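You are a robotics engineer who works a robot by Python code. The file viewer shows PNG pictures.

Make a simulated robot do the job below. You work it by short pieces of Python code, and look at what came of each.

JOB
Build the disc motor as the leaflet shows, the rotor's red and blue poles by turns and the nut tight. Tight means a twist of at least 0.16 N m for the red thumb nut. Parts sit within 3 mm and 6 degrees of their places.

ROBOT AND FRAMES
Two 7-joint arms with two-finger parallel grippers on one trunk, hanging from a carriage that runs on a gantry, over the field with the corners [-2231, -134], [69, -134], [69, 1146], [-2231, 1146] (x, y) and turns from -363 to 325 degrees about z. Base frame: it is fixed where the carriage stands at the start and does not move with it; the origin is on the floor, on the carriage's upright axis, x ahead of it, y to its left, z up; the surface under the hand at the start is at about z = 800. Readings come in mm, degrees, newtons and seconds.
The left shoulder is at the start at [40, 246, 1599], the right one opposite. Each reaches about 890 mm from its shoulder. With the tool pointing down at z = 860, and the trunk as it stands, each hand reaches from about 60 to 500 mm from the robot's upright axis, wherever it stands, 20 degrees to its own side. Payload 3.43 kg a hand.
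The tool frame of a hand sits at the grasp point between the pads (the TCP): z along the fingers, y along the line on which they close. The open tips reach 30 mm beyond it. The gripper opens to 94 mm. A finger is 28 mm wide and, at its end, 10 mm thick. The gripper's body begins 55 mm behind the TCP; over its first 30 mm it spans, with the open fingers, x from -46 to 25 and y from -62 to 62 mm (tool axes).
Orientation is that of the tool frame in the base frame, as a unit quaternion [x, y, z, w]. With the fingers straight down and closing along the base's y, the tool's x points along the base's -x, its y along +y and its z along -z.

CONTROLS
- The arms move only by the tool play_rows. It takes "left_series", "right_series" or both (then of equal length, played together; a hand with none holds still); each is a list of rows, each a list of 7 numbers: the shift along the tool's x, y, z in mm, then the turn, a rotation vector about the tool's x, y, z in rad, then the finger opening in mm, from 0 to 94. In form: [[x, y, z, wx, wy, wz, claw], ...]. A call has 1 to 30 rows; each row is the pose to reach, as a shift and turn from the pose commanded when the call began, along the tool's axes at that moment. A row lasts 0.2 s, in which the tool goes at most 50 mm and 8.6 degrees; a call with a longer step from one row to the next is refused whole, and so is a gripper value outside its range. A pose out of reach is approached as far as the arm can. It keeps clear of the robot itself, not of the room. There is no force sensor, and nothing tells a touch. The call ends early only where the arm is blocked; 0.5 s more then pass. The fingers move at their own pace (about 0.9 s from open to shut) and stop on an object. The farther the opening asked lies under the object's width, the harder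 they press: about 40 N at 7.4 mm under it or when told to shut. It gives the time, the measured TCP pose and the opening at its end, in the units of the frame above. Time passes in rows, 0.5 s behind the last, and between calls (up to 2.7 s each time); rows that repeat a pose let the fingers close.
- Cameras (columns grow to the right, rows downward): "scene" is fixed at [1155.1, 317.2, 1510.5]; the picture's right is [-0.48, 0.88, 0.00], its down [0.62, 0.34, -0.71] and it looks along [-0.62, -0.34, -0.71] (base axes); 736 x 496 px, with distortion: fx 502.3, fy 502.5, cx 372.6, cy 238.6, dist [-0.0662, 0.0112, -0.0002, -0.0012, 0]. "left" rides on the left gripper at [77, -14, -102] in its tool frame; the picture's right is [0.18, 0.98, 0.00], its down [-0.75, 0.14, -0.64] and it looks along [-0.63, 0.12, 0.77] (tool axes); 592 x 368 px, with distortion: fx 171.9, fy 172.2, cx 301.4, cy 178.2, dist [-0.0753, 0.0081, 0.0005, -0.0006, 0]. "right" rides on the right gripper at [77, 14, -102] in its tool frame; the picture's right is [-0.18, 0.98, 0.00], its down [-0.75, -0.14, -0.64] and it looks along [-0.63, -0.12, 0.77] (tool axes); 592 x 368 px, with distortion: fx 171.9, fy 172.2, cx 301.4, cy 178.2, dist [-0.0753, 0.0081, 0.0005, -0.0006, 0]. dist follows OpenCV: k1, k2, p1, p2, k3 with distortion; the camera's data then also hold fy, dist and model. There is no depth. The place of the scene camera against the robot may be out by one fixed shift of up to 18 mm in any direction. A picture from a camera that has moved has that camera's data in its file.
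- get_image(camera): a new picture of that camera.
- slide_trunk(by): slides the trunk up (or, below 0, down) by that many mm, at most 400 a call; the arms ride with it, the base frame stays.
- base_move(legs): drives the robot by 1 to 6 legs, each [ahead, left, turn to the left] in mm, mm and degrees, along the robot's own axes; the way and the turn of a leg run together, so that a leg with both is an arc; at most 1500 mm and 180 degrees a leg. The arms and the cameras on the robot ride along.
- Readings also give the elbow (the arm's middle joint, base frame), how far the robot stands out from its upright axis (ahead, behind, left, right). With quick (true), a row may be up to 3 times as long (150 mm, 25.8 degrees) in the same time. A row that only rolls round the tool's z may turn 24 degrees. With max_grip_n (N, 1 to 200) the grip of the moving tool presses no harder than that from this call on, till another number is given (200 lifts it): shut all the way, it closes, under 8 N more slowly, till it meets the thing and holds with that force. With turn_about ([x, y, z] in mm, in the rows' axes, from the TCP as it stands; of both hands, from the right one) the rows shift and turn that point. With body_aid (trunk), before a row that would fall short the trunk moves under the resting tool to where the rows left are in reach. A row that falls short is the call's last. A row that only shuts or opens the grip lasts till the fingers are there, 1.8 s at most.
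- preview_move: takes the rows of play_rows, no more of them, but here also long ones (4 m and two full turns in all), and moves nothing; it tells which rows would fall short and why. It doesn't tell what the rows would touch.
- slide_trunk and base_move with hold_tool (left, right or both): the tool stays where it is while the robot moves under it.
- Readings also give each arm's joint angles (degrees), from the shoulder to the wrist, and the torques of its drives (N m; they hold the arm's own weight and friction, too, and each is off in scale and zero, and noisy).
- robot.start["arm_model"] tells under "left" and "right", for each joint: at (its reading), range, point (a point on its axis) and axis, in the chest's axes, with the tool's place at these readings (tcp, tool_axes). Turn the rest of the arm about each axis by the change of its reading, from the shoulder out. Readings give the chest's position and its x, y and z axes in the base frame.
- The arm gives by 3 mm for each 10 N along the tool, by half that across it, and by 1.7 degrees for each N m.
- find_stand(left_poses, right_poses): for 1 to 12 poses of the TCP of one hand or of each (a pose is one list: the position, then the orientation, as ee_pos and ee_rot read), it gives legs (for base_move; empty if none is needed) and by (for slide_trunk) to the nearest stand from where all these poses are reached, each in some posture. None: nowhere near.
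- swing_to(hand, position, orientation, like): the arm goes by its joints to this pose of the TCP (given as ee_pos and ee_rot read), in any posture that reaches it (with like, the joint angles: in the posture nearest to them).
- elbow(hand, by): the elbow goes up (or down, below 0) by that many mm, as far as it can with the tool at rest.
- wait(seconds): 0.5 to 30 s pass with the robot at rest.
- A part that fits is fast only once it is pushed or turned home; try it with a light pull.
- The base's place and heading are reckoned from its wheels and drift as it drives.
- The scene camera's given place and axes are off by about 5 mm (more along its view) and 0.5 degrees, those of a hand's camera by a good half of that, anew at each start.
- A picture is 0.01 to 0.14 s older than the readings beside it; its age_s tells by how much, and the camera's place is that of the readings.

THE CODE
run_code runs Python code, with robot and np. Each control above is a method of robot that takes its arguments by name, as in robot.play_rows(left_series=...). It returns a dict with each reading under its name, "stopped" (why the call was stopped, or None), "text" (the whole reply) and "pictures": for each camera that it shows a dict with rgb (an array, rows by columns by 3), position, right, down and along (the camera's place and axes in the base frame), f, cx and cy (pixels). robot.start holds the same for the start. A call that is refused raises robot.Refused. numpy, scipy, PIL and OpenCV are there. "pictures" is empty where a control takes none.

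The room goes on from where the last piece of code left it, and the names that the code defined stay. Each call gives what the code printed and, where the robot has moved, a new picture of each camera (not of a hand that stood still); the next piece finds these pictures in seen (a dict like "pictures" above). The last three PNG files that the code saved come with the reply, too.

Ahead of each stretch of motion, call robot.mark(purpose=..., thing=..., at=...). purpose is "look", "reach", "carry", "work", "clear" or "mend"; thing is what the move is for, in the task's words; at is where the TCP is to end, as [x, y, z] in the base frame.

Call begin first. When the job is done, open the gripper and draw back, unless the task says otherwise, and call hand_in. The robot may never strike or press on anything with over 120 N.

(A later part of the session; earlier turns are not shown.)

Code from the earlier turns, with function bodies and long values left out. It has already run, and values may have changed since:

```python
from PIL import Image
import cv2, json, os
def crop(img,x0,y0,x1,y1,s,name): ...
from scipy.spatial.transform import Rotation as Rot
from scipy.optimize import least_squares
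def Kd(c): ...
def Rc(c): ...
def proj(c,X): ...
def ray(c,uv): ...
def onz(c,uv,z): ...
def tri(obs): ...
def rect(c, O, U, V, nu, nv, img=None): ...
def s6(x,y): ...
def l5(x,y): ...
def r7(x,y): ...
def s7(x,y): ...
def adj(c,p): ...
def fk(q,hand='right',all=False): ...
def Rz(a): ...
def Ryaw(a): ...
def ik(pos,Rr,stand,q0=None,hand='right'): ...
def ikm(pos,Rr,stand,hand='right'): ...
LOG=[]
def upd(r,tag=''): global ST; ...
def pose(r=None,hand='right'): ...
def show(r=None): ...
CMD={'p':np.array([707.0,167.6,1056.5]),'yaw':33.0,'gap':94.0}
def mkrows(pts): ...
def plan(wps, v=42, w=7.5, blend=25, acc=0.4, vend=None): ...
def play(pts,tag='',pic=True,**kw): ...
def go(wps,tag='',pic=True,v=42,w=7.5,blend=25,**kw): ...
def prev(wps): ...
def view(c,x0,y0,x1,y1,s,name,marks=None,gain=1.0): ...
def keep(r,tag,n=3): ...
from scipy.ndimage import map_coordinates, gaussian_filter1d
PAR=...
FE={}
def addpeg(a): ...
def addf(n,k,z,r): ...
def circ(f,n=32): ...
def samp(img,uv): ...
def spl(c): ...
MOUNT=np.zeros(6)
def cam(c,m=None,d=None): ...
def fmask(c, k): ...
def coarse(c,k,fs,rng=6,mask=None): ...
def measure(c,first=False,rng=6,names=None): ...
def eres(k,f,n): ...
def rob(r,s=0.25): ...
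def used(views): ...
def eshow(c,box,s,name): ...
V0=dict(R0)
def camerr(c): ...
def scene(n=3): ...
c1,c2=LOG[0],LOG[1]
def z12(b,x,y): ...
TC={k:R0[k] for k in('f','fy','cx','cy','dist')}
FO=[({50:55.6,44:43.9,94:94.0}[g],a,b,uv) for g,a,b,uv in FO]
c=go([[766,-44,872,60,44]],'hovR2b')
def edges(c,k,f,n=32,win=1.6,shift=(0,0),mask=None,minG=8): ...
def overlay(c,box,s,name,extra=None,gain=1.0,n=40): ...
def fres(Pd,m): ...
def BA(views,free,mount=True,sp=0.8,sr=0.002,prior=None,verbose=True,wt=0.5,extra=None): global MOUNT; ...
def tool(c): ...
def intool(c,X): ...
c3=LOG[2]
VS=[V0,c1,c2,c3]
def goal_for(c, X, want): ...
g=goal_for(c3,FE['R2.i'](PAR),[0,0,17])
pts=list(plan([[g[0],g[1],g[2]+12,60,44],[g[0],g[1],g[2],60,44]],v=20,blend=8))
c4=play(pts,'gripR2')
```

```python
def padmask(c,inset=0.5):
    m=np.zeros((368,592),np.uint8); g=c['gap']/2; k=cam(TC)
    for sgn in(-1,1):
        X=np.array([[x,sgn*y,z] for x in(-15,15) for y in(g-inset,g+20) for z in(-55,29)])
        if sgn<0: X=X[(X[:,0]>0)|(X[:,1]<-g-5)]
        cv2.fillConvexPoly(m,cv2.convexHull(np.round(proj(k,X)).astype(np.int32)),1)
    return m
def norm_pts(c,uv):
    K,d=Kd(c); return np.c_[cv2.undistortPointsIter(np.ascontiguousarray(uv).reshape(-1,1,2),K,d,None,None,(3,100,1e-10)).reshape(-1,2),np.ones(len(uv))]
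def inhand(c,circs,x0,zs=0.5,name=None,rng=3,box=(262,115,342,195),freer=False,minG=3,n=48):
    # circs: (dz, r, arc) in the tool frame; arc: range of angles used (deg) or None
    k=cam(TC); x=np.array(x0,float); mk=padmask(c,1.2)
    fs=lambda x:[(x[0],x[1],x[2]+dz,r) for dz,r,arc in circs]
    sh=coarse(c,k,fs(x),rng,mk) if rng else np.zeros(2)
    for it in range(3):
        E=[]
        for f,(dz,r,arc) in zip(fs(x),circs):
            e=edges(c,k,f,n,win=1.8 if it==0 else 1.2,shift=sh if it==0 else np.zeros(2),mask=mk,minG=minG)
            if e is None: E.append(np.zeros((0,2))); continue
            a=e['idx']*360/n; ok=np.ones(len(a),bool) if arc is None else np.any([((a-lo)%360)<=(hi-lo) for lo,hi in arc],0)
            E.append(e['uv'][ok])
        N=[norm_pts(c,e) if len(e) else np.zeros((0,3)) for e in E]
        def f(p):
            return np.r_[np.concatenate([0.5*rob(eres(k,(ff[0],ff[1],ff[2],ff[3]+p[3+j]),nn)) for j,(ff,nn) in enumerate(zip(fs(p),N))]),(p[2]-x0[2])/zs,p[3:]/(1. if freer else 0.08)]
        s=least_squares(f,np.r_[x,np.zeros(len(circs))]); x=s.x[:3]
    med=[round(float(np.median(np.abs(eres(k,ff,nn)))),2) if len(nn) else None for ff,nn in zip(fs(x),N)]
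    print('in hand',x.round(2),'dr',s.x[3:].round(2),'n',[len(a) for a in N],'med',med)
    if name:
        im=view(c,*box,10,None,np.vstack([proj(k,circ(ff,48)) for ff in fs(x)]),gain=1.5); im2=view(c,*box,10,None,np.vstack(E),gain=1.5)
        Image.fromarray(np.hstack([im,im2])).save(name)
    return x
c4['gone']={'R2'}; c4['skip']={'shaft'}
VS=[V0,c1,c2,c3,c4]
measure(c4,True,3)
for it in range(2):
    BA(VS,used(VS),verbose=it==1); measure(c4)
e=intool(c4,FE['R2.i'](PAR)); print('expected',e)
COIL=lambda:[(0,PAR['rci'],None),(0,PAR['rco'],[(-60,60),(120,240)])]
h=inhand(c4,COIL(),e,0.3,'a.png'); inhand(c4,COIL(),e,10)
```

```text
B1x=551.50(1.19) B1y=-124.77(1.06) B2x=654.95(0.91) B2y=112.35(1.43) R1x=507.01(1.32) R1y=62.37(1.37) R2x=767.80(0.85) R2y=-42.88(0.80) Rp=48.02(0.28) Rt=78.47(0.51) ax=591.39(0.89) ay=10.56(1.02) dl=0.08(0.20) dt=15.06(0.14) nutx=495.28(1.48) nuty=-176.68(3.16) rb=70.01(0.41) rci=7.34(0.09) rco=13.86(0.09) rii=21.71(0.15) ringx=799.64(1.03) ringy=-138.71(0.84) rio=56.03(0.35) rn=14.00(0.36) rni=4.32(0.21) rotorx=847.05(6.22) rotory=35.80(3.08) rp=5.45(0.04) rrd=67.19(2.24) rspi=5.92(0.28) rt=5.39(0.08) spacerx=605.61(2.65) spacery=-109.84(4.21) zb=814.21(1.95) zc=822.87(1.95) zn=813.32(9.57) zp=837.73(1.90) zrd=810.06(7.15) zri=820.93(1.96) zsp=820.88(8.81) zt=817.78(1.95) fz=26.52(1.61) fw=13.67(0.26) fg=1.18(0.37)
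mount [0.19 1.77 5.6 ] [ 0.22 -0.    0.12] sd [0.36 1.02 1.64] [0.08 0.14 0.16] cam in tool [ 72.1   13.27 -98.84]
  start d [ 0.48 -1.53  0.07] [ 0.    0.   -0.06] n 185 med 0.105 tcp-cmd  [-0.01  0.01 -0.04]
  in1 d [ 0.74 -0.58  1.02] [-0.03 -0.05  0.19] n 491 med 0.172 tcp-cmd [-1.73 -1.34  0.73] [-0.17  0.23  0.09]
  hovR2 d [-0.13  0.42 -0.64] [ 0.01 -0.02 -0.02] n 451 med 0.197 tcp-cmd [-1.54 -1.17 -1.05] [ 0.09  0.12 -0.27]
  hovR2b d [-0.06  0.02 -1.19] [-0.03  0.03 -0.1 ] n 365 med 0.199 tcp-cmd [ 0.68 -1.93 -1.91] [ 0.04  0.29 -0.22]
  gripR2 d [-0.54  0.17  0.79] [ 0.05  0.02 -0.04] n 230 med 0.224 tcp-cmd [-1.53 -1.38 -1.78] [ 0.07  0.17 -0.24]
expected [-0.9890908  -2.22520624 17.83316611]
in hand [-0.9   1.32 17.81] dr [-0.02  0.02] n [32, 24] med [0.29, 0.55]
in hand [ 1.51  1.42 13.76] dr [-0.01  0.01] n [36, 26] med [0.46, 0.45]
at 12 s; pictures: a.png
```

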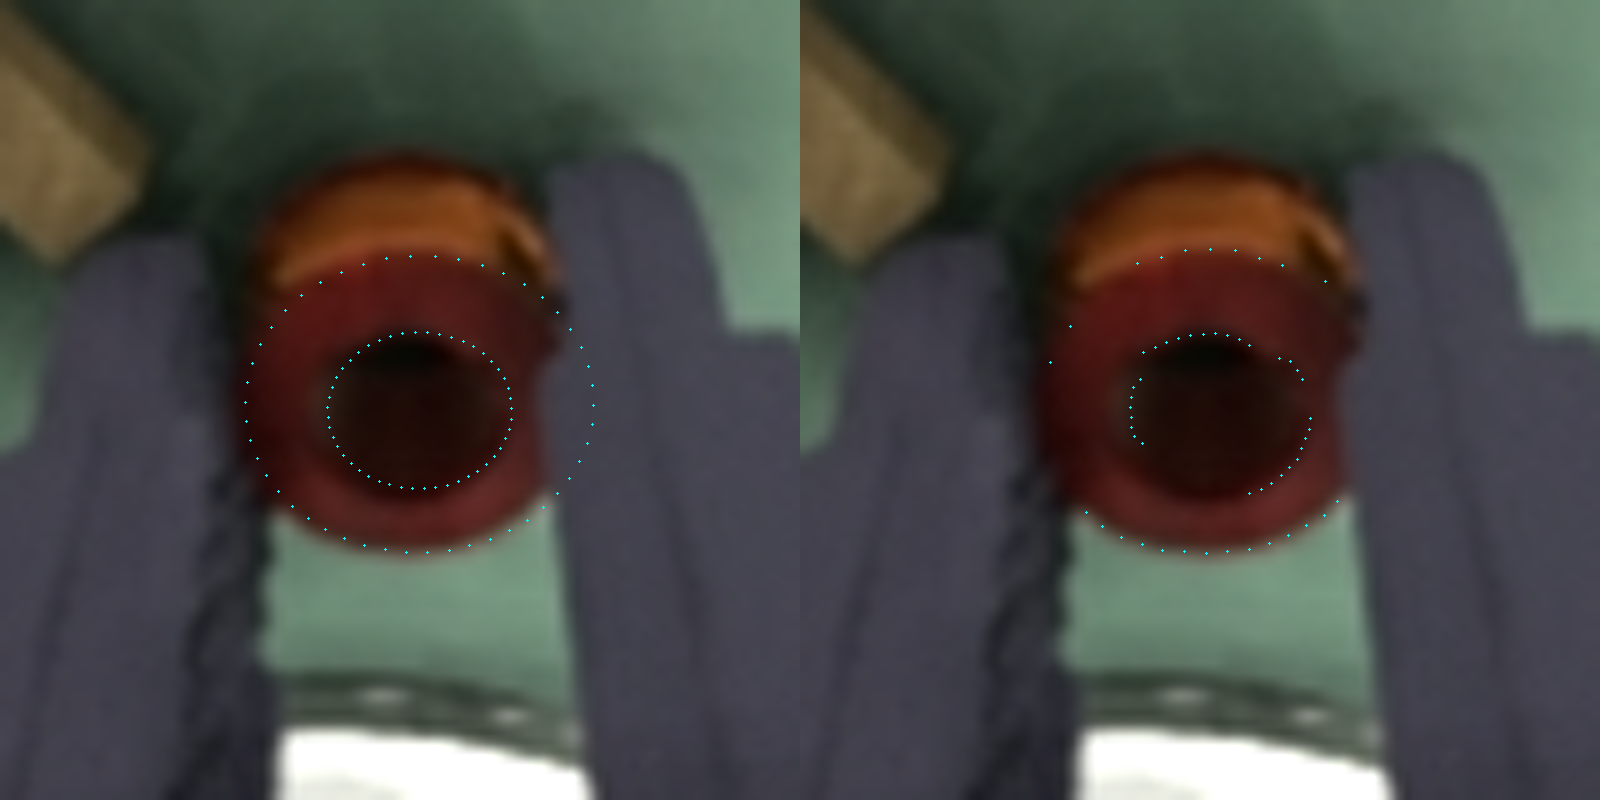

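```python
def edges(c,k,f,n=32,win=1.6,shift=(0,0),mask=None,minG=8,w=None):
    X=circ(f,n); q=(X-k['position'])@Rc(k).T
    vis=(q[:,2]>20)&(np.hypot(q[:,0],q[:,1])<2.0*q[:,2]); vis&=np.roll(vis,1)&np.roll(vis,-1)
    if vis.sum()<5: return None
    uv=np.clip(np.nan_to_num(proj(k,X)),-2000,2000)+shift; tg=np.roll(uv,-1,0)-np.roll(uv,1,0); nr=np.c_[tg[:,1],-tg[:,0]]; nr/=np.linalg.norm(nr,axis=1,keepdims=True)+1e-9
    uo=np.clip(np.nan_to_num(proj(k,circ((f[0],f[1],f[2],f[3]+0.5),n))),-2000,2000)+shift
    nr*=np.sign((nr*(uo-uv)).sum(1))[:,None]
    ok=vis&(uv[:,0]>4)&(uv[:,0]<c['img'].shape[1]-5)&(uv[:,1]>4)&(uv[:,1]<c['img'].shape[0]-5)
    if mask is not None: ok&=mask[np.clip(uv[:,1].round().astype(int),0,367),np.clip(uv[:,0].round().astype(int),0,591)]==0
    if ok.sum()<5: return None
    s=np.arange(-win-1.2,win+1.21,0.1)
    pr=samp(spl(c),uv[:,None]+nr[:,None]*s[None,:,None])
    D=gaussian_filter1d(pr,3,axis=1,order=1,mode='nearest')*10
    G=np.linalg.norm(D,axis=2) if w is None else D@(np.array(w,float)/np.linalg.norm(w))
    Gm=G.copy(); Gm[:,np.abs(s)>win]=0
    j=np.argmax(Gm,1); i=np.arange(n); g0=G[i,j]
    ok&=(g0>minG)&(np.abs(s[j])<win-0.11)
    a,b=G[i,np.maximum(j-1,0)],G[i,np.minimum(j+1,len(s)-1)]
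    off=s[j]+0.1*0.5*(a-b)/np.minimum(a-2*g0+b,-1e-6)
    return dict(uv=(uv+nr*off[:,None])[ok],g=g0[ok],off=off[ok],frac=ok.mean(),idx=i[ok])
def inhand(c,circs,x0,zs=0.3,name=None,box=(262,115,342,195),freer=False,minG=3,n=48,ys=10.,quiet=False,w0=3.0):
    # circs: (dz, r, arcs, w) in the tool frame
    k=cam(TC); x=np.array(x0,float); mk=padmask(c,1.2)
    fs=lambda x:[(x[0],x[1],x[2]+a[0],a[1]) for a in circs]
    for it,win in enumerate((w0,2.0,1.5,1.3)):
        E=[]
        for f,(dz,r,arc,w) in zip(fs(x),circs):
            e=edges(c,k,f,n,win=min(win,w0),mask=mk,minG=minG,w=w)
            if e is None: E.append(np.zeros((0,2))); continue
            a=e['idx']*360/n; ok=np.ones(len(a),bool) if arc is None else np.any([((a-lo)%360)<=(hi-lo) for lo,hi in arc],0)
            E.append(e['uv'][ok])
        N=[norm_pts(c,e) if len(e) else np.zeros((0,3)) for e in E]
        def f(p):
            return np.r_[np.concatenate([0.5*rob(eres(k,(ff[0],ff[1],ff[2],ff[3]+p[3+j]),nn),0.8 if it==0 else 0.35) for j,(ff,nn) in enumerate(zip(fs(p),N))]),(p[2]-x0[2])/zs,(p[1]-x0[1])/ys,p[3:]/(1. if freer else 0.15)]
        s=least_squares(f,np.r_[x,np.zeros(len(circs))]); x=s.x[:3]
    med=[round(float(np.median(np.abs(eres(k,ff,nn)))),2) if len(nn) else None for ff,nn in zip(fs(x),N)]
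    if not quiet: print('in hand',x.round(2),'dr',s.x[3:].round(2),'n',[len(a) for a in N],'med',med)
    if name:
        im=view(c,*box,10,None,np.vstack([proj(k,circ(ff,48)) for ff in fs(x)]),gain=1.5); im2=view(c,*box,10,None,np.vstack(E),gain=1.5)
        Image.fromarray(np.hstack([im,im2])).save(name)
    return x
CW={'R':np.array([1,-.5,-.5]),'Y':np.array([.6,.5,-1]),'B':np.array([-.5,-.3,1])}
COIL=lambda col:[(0,PAR['rci'],None,CW[col]),(0,PAR['rco'],[(110,250)],-CW[col])]
e[1]=0
h=inhand(c4,COIL('R'),e,0.3,'a.png'); inhand(c4,COIL('R'),e,10); inhand(c4,COIL('R'),e,0.1,freer=True)
```

```text
in hand [-1.01  0.18 17.84] dr [ 0.05 -0.05] n [44, 16] med [0.24, 0.12]
in hand [-1.29  0.13 18.27] dr [ 0.06 -0.03] n [44, 16] med [0.26, 0.08]
in hand [-1.34  0.09 17.83] dr [ 0.28 -0.4 ] n [45, 16] med [0.41, 0.39]
at 12 s; pictures: a.png
```

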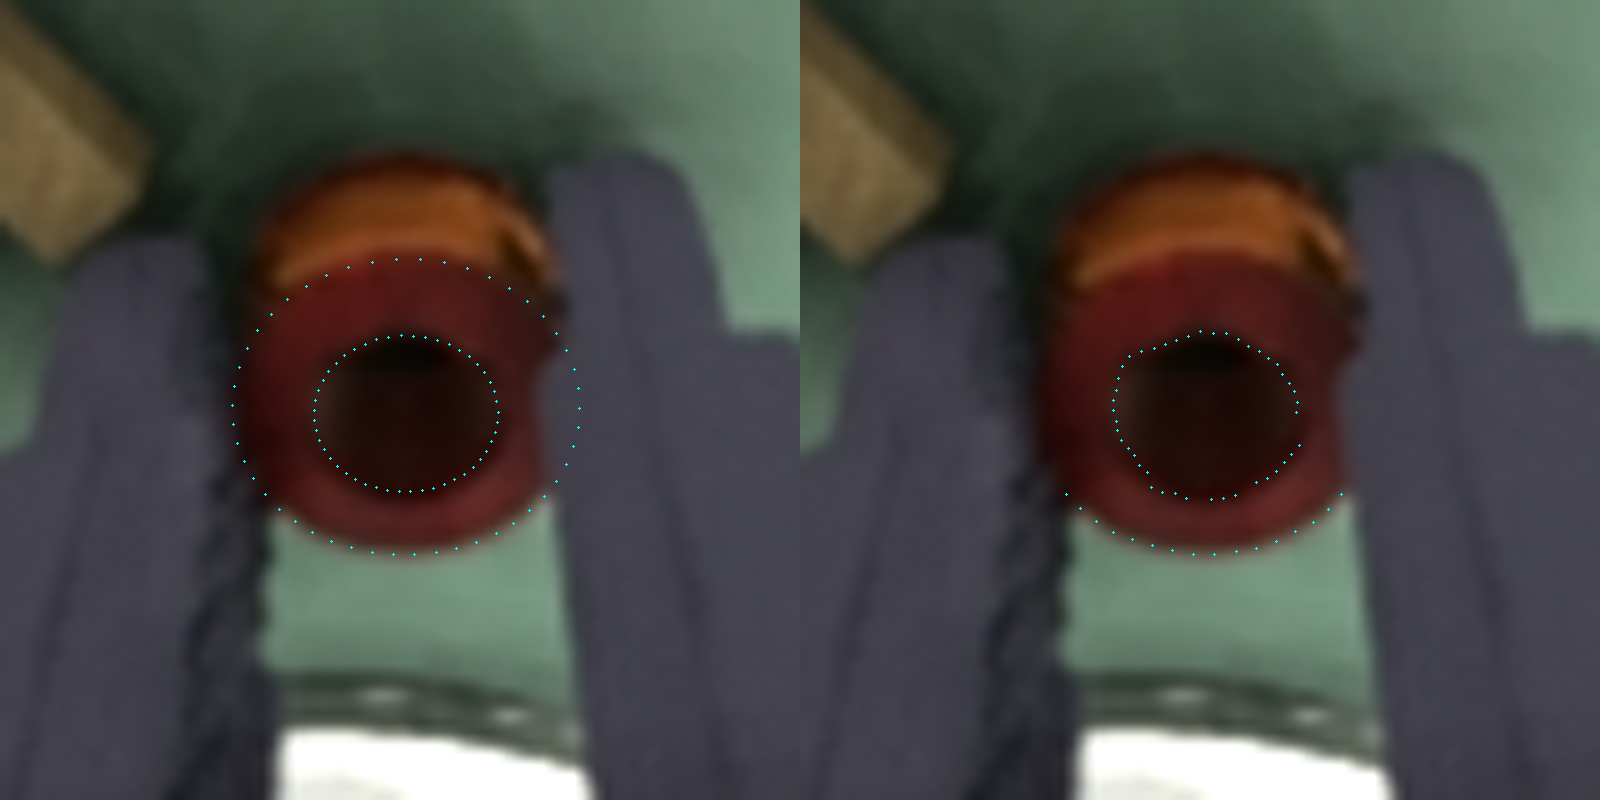

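```python
k=cam(TC)
def onx(k,uv,x):
    v=ray(k,uv); o=k['position']; return o+v*((x-o[0])/v[:,0])[:,None]
z10=lambda x,y:[240+(x+.5)/10-.5,100+(y+.5)/10-.5]
print(onx(k,[z10(*a) for a in [(770,318),(850,300),(900,330),(945,485),(1020,485),(1075,660),(1190,975),(1230,980),(960,1020),(782,470),(765,520)]],14).round(1))
print('coil bottom',onx(k,[z10(620,298)],h[0]+13.9).round(1))
HC=19.5
def pegxy(a): return np.array(FE['p%d'%a](PAR)[:2])
off=tool(c4)[0]-c4['cp']; print(off)
def place_goal(xy,ztop,h,yaw,off):
    return np.r_[xy,ztop]-Ryaw(yaw)@h-off
robot.mark(purpose='carry',thing='red coil',at=[*pegxy(330),852])
g=place_goal(pegxy(330),PAR['zp']+4+HC,h,60,off); print(g)
p=CMD['p']
c5=go([[p[0],p[1],g[2]+20,60,23],[g[0],g[1],g[2]+20,60,23],[g[0],g[1],g[2],60,23]],'hov330',blend=22)
view(c5,200,40,440,220,6,'a.png',gain=1.4)
```

```text
[[ 14.   14.4  26.1]
 [ 14.   20.7  26.9]
 [ 14.   23.8  20.3]
 [ 14.   23.7  -2.6]
 [ 14.   28.2  -4. ]
 [ 14.   27.8 -22.8]
 [ 14.   28.  -46.5]
 [ 14.   29.6 -47.2]
 [ 14.   17.7 -47.4]
 [ 14.   13.5   2.6]
 [ 14.   12.   -3.3]]
coil bottom [[12.9  2.4 37.3]]
[-1.52546948 -1.37981637 -1.78175699]
[634.18423746 -12.97941839 880.85852453]
hov330 t 13.9 cmd [634.2 -13.  880.9] 60.0 err [ 2.6 -3.1 -0.5] [ 0.14  0.21 -0.25] gap 26.3 q [3, 3, 31, 83, -24, -87, -34] tq [7.54, 4.19, -0.45, 8.18, 0.0, 0.22, 0.08] cz 1453.7
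at 14 s; pictures: scene, right, a.png
```

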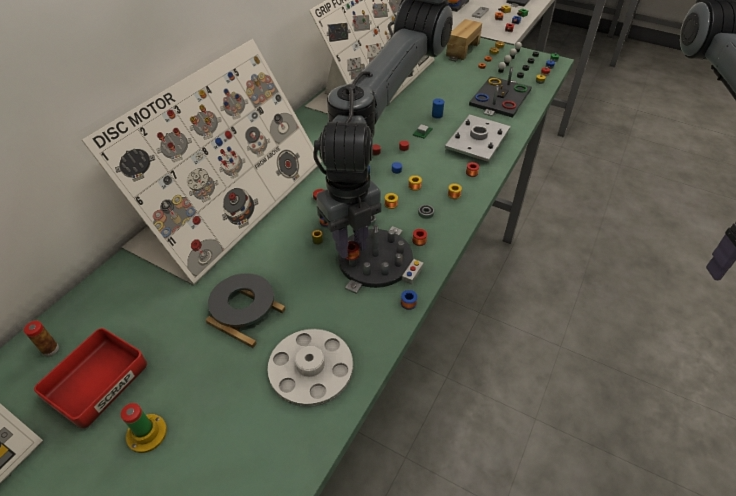

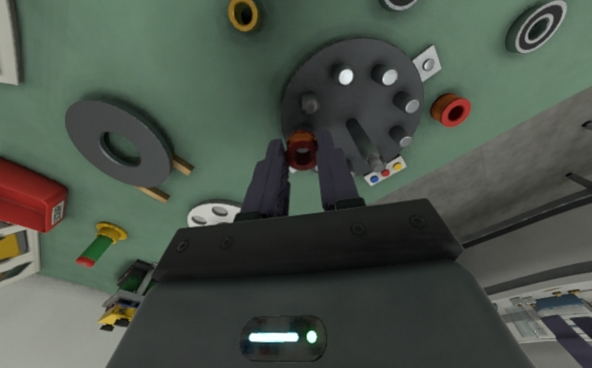

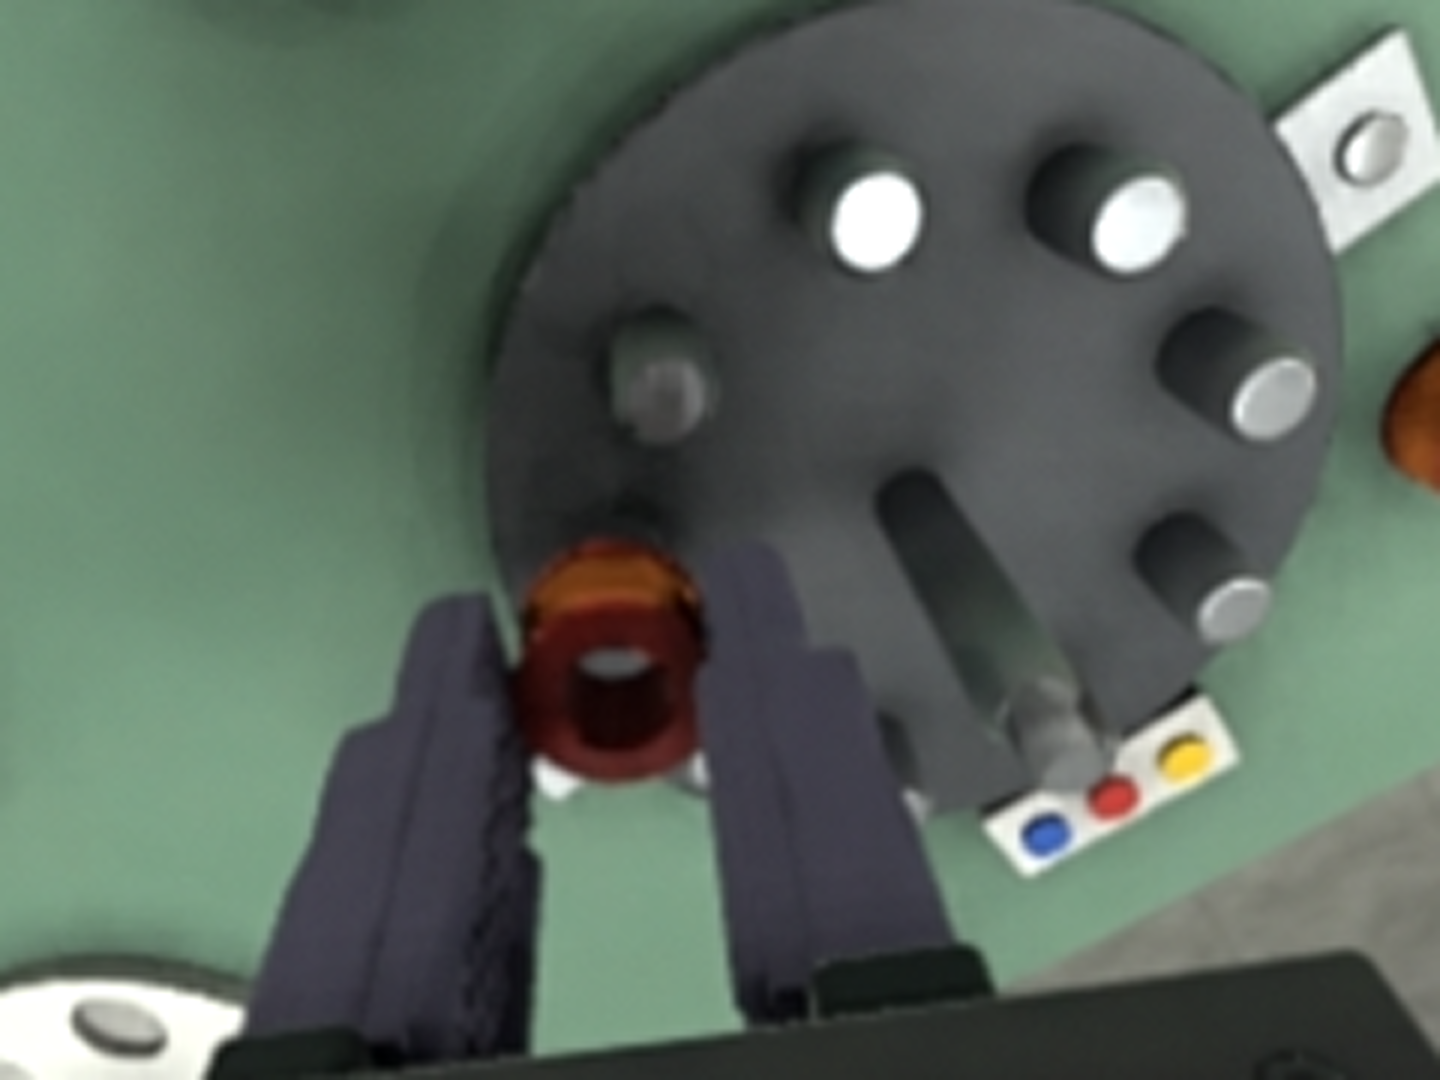

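```python
def heldmask(c,h,r,H):
    k=cam(TC); uv=np.vstack([proj(k,circ((h[0],h[1],h[2]+dz,r+1.5),24)) for dz in(0,H)])
    m=np.zeros((368,592),np.uint8); cv2.fillConvexPoly(m,cv2.convexHull(np.round(uv).astype(np.int32)),1); return m
PAR.update(rbr=15.,brg1x=506.,brg1y=-54.,zbr=813.,zsp=823.,zm=817.,zn=817.,rsp=9.)
c5['gone']={'R2'}; c5['skip']={'shaft','brg1.o','brg2.o','spacer.o','p330','p10','p50','p290'}; c5['extra_mask']=heldmask(c5,h,14,20)
VS=[V0,c1,c2,c3,c4,c5]
measure(c5,True,3)
for it in range(2):
    BA(VS,used(VS),verbose=it==1); measure(c5)
h5=inhand(c5,COIL('R'),h,0.3,'a.png')
print('peg in tool',intool(c5,FE['p330'](PAR)))
overlay(c5,(200,0,500,200),5,'b.png')
```

```text
B1x=551.29(0.97) B1y=-124.64(0.98) B2x=654.89(0.84) B2y=112.71(1.25) R1x=506.68(1.10) R1y=62.74(1.21) R2x=767.74(0.83) R2y=-42.75(0.77) Rp=48.08(0.23) Rt=78.57(0.44) ax=591.31(0.77) ay=10.79(0.91) dl=0.08(0.19) dt=15.10(0.12) nutx=494.97(1.21) nuty=-177.59(3.13) rb=70.12(0.34) rci=7.38(0.08) rco=13.88(0.08) rii=21.67(0.13) ringx=799.55(0.98) ringy=-138.50(0.81) rio=55.96(0.29) rn=13.90(0.36) rni=4.29(0.21) rotorx=844.37(1.56) rotory=35.23(1.14) rp=5.44(0.03) rrd=66.07(0.49) rspi=6.38(0.11) rt=5.45(0.07) spacerx=604.75(0.79) spacery=-110.71(0.82) zb=814.28(1.84) zc=822.85(1.85) zn=816.71(9.56) zp=837.72(1.81) zrd=812.73(2.07) zri=820.85(1.84) zsp=823.22(1.94) zt=817.86(1.85) fz=26.59(1.60) fw=13.65(0.26) fg=1.16(0.37)
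mount [0.07 1.81 5.73] [0.25 0.03 0.17] sd [0.33 1.   1.6 ] [0.07 0.13 0.15] cam in tool [ 72.01  13.13 -98.78]
  start d [ 0.24 -1.77  0.1 ] [ 0.    0.   -0.07] n 185 med 0.121 tcp-cmd  [-0.01  0.01 -0.05]
  in1 d [ 0.84 -0.59  1.19] [-0.   -0.04  0.21] n 491 med 0.163 tcp-cmd [-1.67 -1.28  0.93] [-0.14  0.24  0.11]
  hovR2 d [-0.13  0.52 -0.53] [ 0.01 -0.02  0.01] n 451 med 0.197 tcp-cmd [-1.57 -1.04 -0.94] [ 0.09  0.12 -0.23]
  hovR2b d [-0.08  0.12 -1.22] [-0.01  0.03 -0.09] n 365 med 0.202 tcp-cmd [ 0.67 -1.79 -1.91] [ 0.05  0.28 -0.21]
  gripR2 d [-0.6   0.31  0.79] [ 0.05  0.02 -0.02] n 230 med 0.221 tcp-cmd [-1.58 -1.22 -1.77] [ 0.07  0.16 -0.23]
  hov330 d [-0.03 -0.31 -0.3 ] [-0.04  0.   -0.08] n 397 med 0.182 tcp-cmd [-0.21 -2.84 -0.88] [-0.01  0.24 -0.21]
in hand [-1.11  0.47 17.84] dr [ 0.06 -0.03] n [42, 16] med [0.28, 0.12]
peg in tool [-1.86921183  2.03571473 42.26423077]
at 14 s; pictures: a.png, b.png
```

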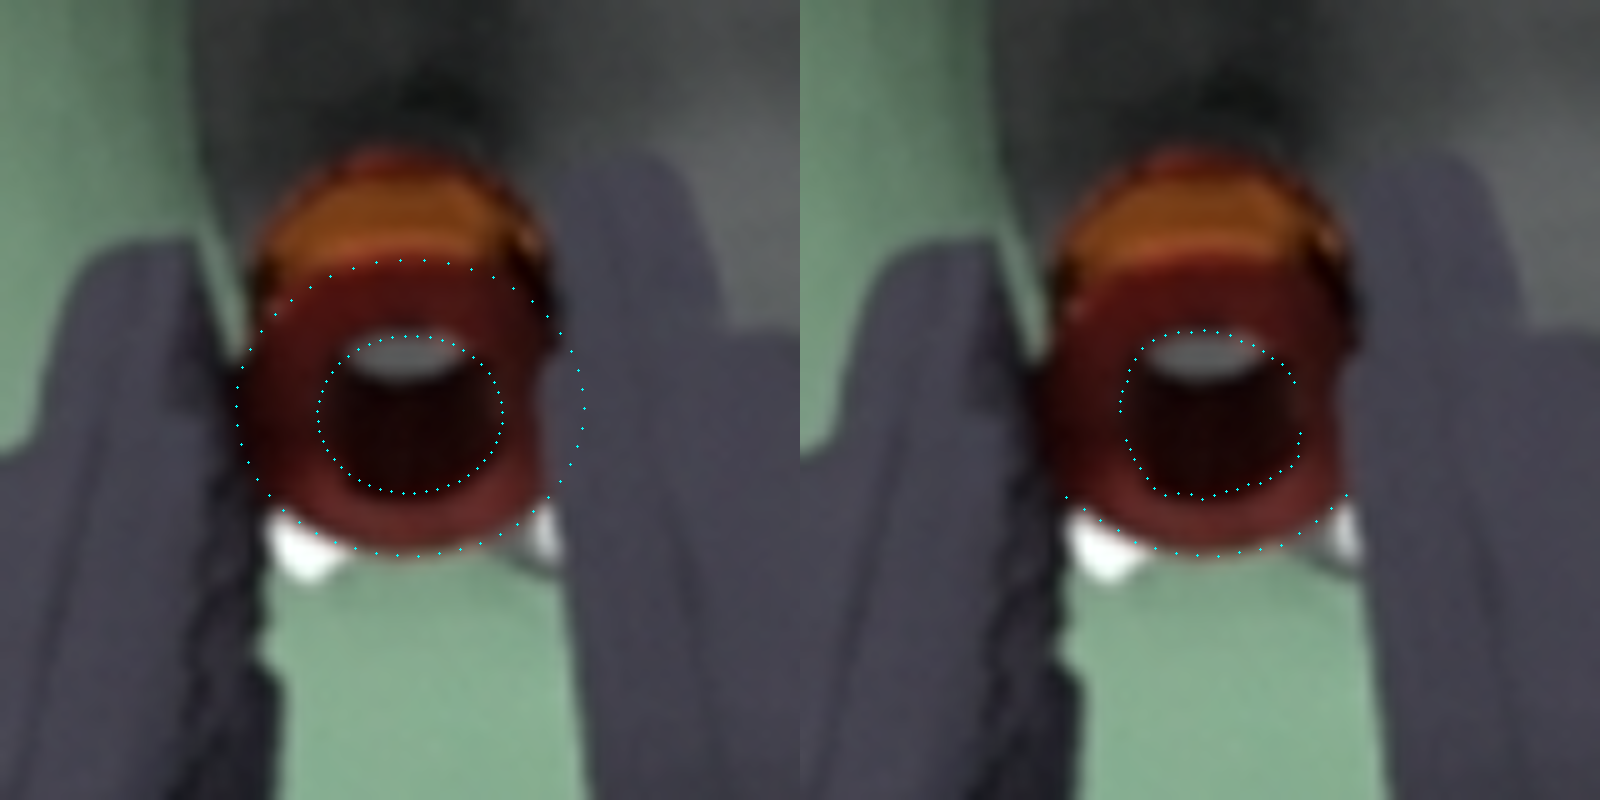

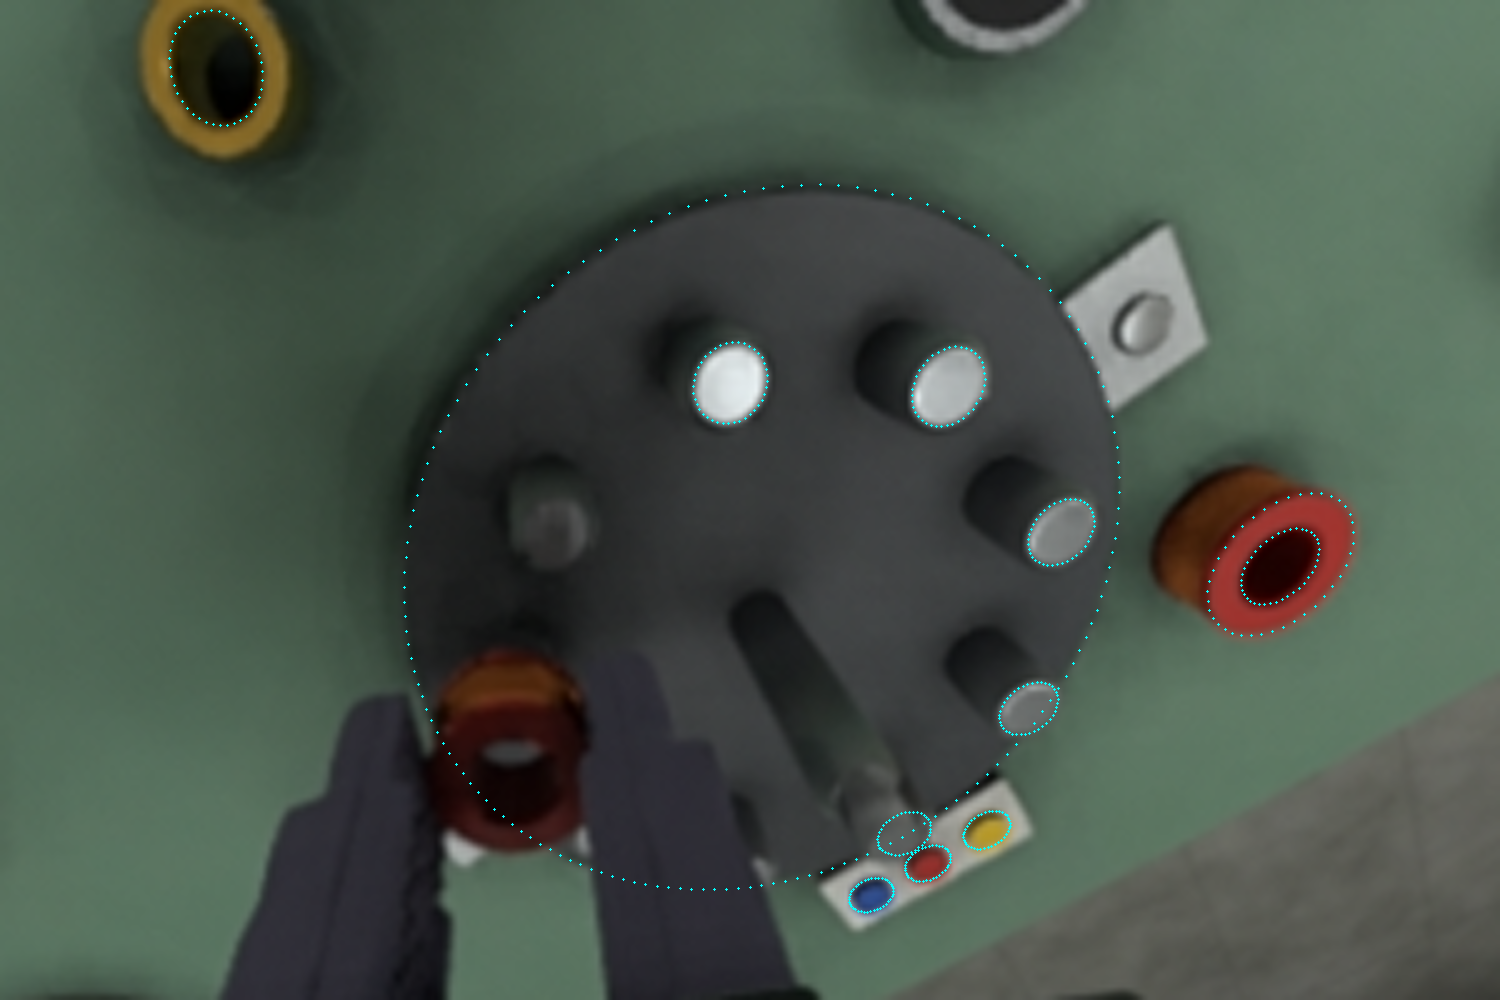

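```python
r=upd(robot.wait(seconds=0.5)); show()
c6=keep(r,'hov330w')
for k_ in('gone','skip','extra_mask'): c6[k_]=c5[k_]
def locate(c,free=(),rng=3,verbose=True,prior=None,names=None):
    measure(c,True,rng,names); BA([c],[f for f in free if f in used([c])],mount=False,verbose=False,prior=prior)
    measure(c,names=names); BA([c],[f for f in free if f in used([c])],mount=False,verbose=verbose,prior=prior)
locate(c6); print('peg in tool',intool(c6,FE['p330'](PAR)).round(2), np.abs(c6['img']-c5['img']).mean())
locate(c5); print('peg in tool',intool(c5,FE['p330'](PAR)).round(2))
```

```text
t 14.4 tcp [636.4 -16.1 880.4] yaw/tilt [59.75  0.21  0.14] gap 26.3 q [2.9, 2.9, 31.0, 83.5, -23.7, -87.4, -34.3] tq [7.82, 4.24, 0.04, 7.81, -0.1, 0.06, 0.2] elbow [285.8, -59.0, 1116.0] chest [61.7, 130.2, 1453.6]

  hov330w d [ 0.31 -0.34 -0.5 ] [-0.03 -0.02 -0.09] n 396 med 0.175 tcp-cmd [-0.27 -2.95 -1.02] [ 0.01  0.2  -0.23]
peg in tool [-1.96  2.06 42.12] 4.219823

  hov330 d [-0.03 -0.3  -0.3 ] [-0.05  0.   -0.08] n 395 med 0.179 tcp-cmd [-0.21 -2.84 -0.88] [-0.01  0.24 -0.21]
peg in tool [-1.87  2.03 42.26]
at 14 s; pictures: scene
```

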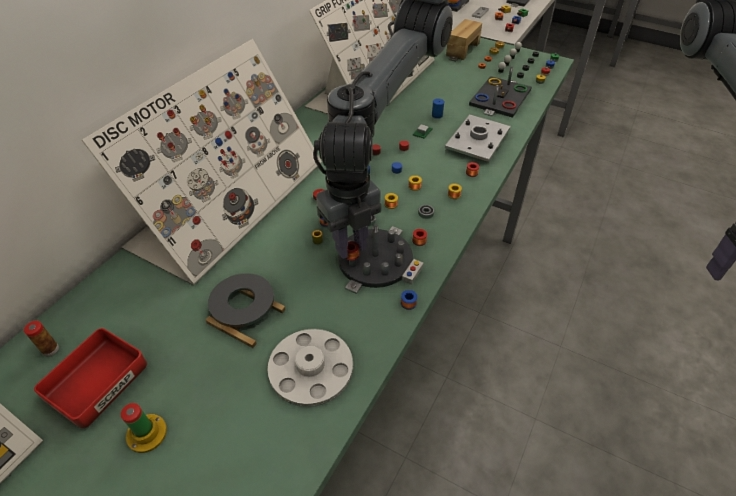

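```python
h=np.array([-1.1,0.3,17.85])
g=goal_for(c6,FE['p330'](PAR),h+[0,0,HC+2]); print(g-CMD['p'])
c7=play([[*g,60,23]],'hov330c')
for k_ in('gone','skip','extra_mask'): c7[k_]=c5[k_]
locate(c7); print('peg in tool',intool(c7,FE['p330'](PAR)).round(2))
```

```text
[-1.09602835  1.63368999 -2.76974064]
hov330c t 15.0 cmd [633.1 -11.3 878.1] 60.0 err [ 2.1 -2.3 -0.3] [ 0.14  0.21 -0.25] gap 26.3 q [3, 3, 31, 83, -24, -87, -34] tq [8.42, 4.77, -0.53, 7.94, 0.06, 0.18, 0.21] cz 1453.7

  hov330c d [-1.22  0.08  0.11] [-0.02  0.02 -0.05] n 393 med 0.18 tcp-cmd [-0.45 -2.87 -0.56] [ 0.02  0.23 -0.24]
peg in tool [-1.12  0.08 39.81]
at 15 s; pictures: scene
```

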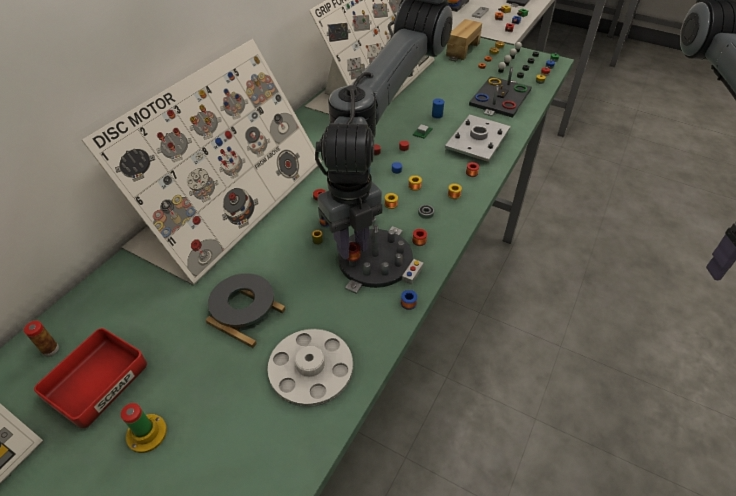

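```python
def down(dzs,tag,gap=None,dxy=(0,0),**kw):
    p=CMD['p'].copy(); gp=CMD['gap'] if gap is None else gap
    return play([[p[0]+dxy[0],p[1]+dxy[1],p[2]-d,CMD['yaw'],gp] for d in dzs],tag,**kw)
def like(c,o):
    for k_ in('gone','skip','extra_mask'):
        if k_ in o: c[k_]=o[k_].copy()
c8=down([3,7,11],'ins330a'); like(c8,c5)
locate(c8); print('peg in tool',intool(c8,FE['p330'](PAR)).round(2))
inhand(c8,COIL('R'),h,0.3,'a.png')
```

```text
ins330a t 15.9 cmd [633.1 -11.3 867.1] 60.0 err [ 2.1 -2.2  1.1] [-0.02  0.26 -0.25] gap 26.3 q [3, 4, 30, 81, -23, -85, -34] tq [7.6, 3.17, -0.35, 7.92, -0.25, 0.22, 0.17] cz 1453.6

  ins330a d [-1.24 -0.03  0.67] [ 0.02 -0.01 -0.02] n 382 med 0.214 tcp-cmd [-0.19 -2.46  0.82] [-0.12  0.15 -0.26]
peg in tool [-0.67  0.2  30.19]
in hand [-0.92  0.29 17.85] dr [ 0.06 -0.02] n [39, 16] med [0.46, 0.16]
at 16 s; pictures: scene, right, a.png
```

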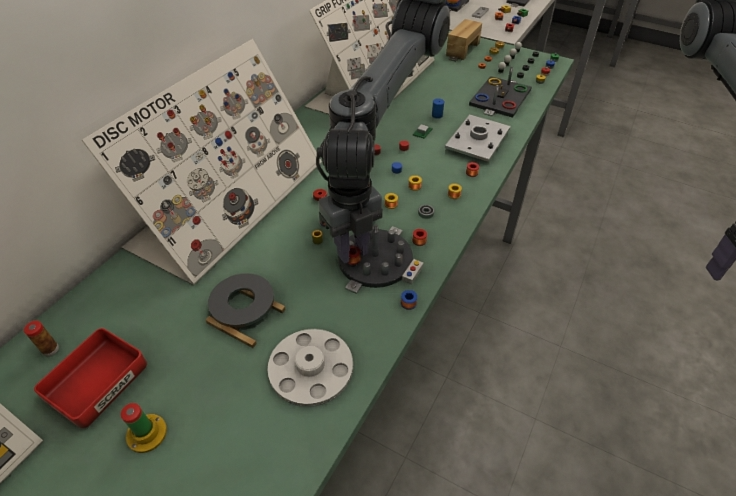

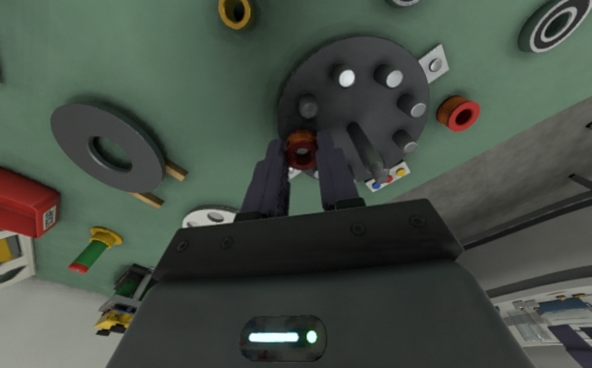

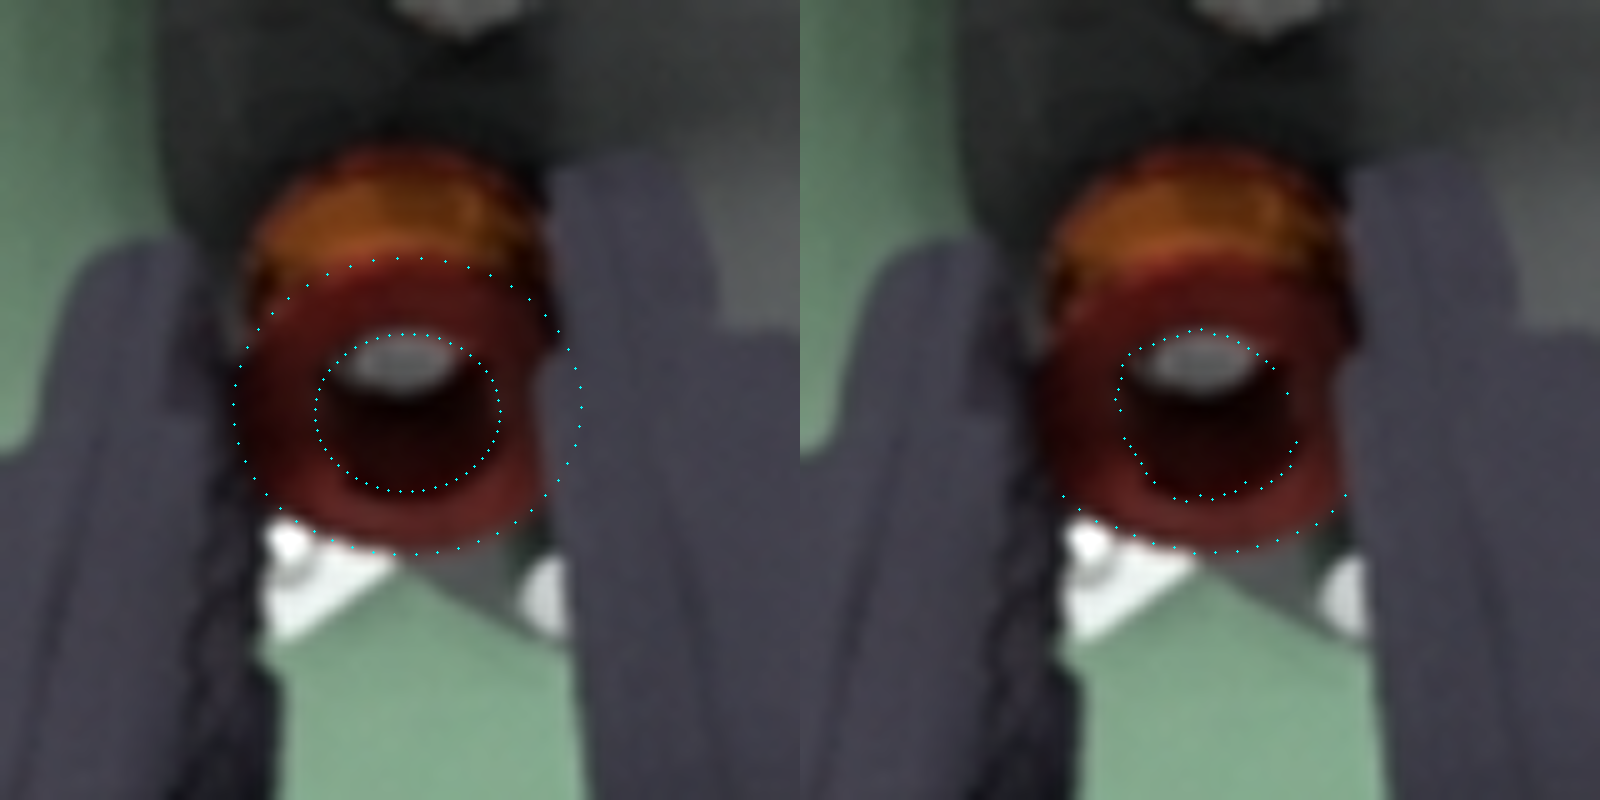

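```python
robot.mark(purpose='work',thing='red coil',at=[*pegxy(330),851])
c9=down([5,11,16,18.5],'ins330b'); like(c9,c5)
locate(c9); print('peg in tool',intool(c9,FE['p330'](PAR)).round(2))
c9h=inhand(c9,COIL('R'),h,0.3,'a.png')
view(c9,200,40,440,220,6,'b.png',gain=1.4)
```

```text
ins330b t 17.1 cmd [633.1 -11.3 848.6] 60.0 err [ 0.2 -1.9  4.4] [ 0.06 -0.1   0.  ] gap 26.6 q [2, 5, 28, 79, -22, -82, -33] tq [5.78, 1.3, -1.12, 5.43, -0.2, 0.65, 0.27] cz 1453.8

  ins330b d [-0.99 -0.57  0.78] [ 0.08  0.14 -0.1 ] n 335 med 0.224 tcp-cmd [-0.28 -2.51  3.78] [-0.02 -0.01 -0.15]
peg in tool [-0.66  0.19 14.65]
in hand [-1.42  0.5  17.83] dr [0.08 0.01] n [22, 16] med [0.44, 0.1]
at 17 s; pictures: scene, right, a.png, b.png
```

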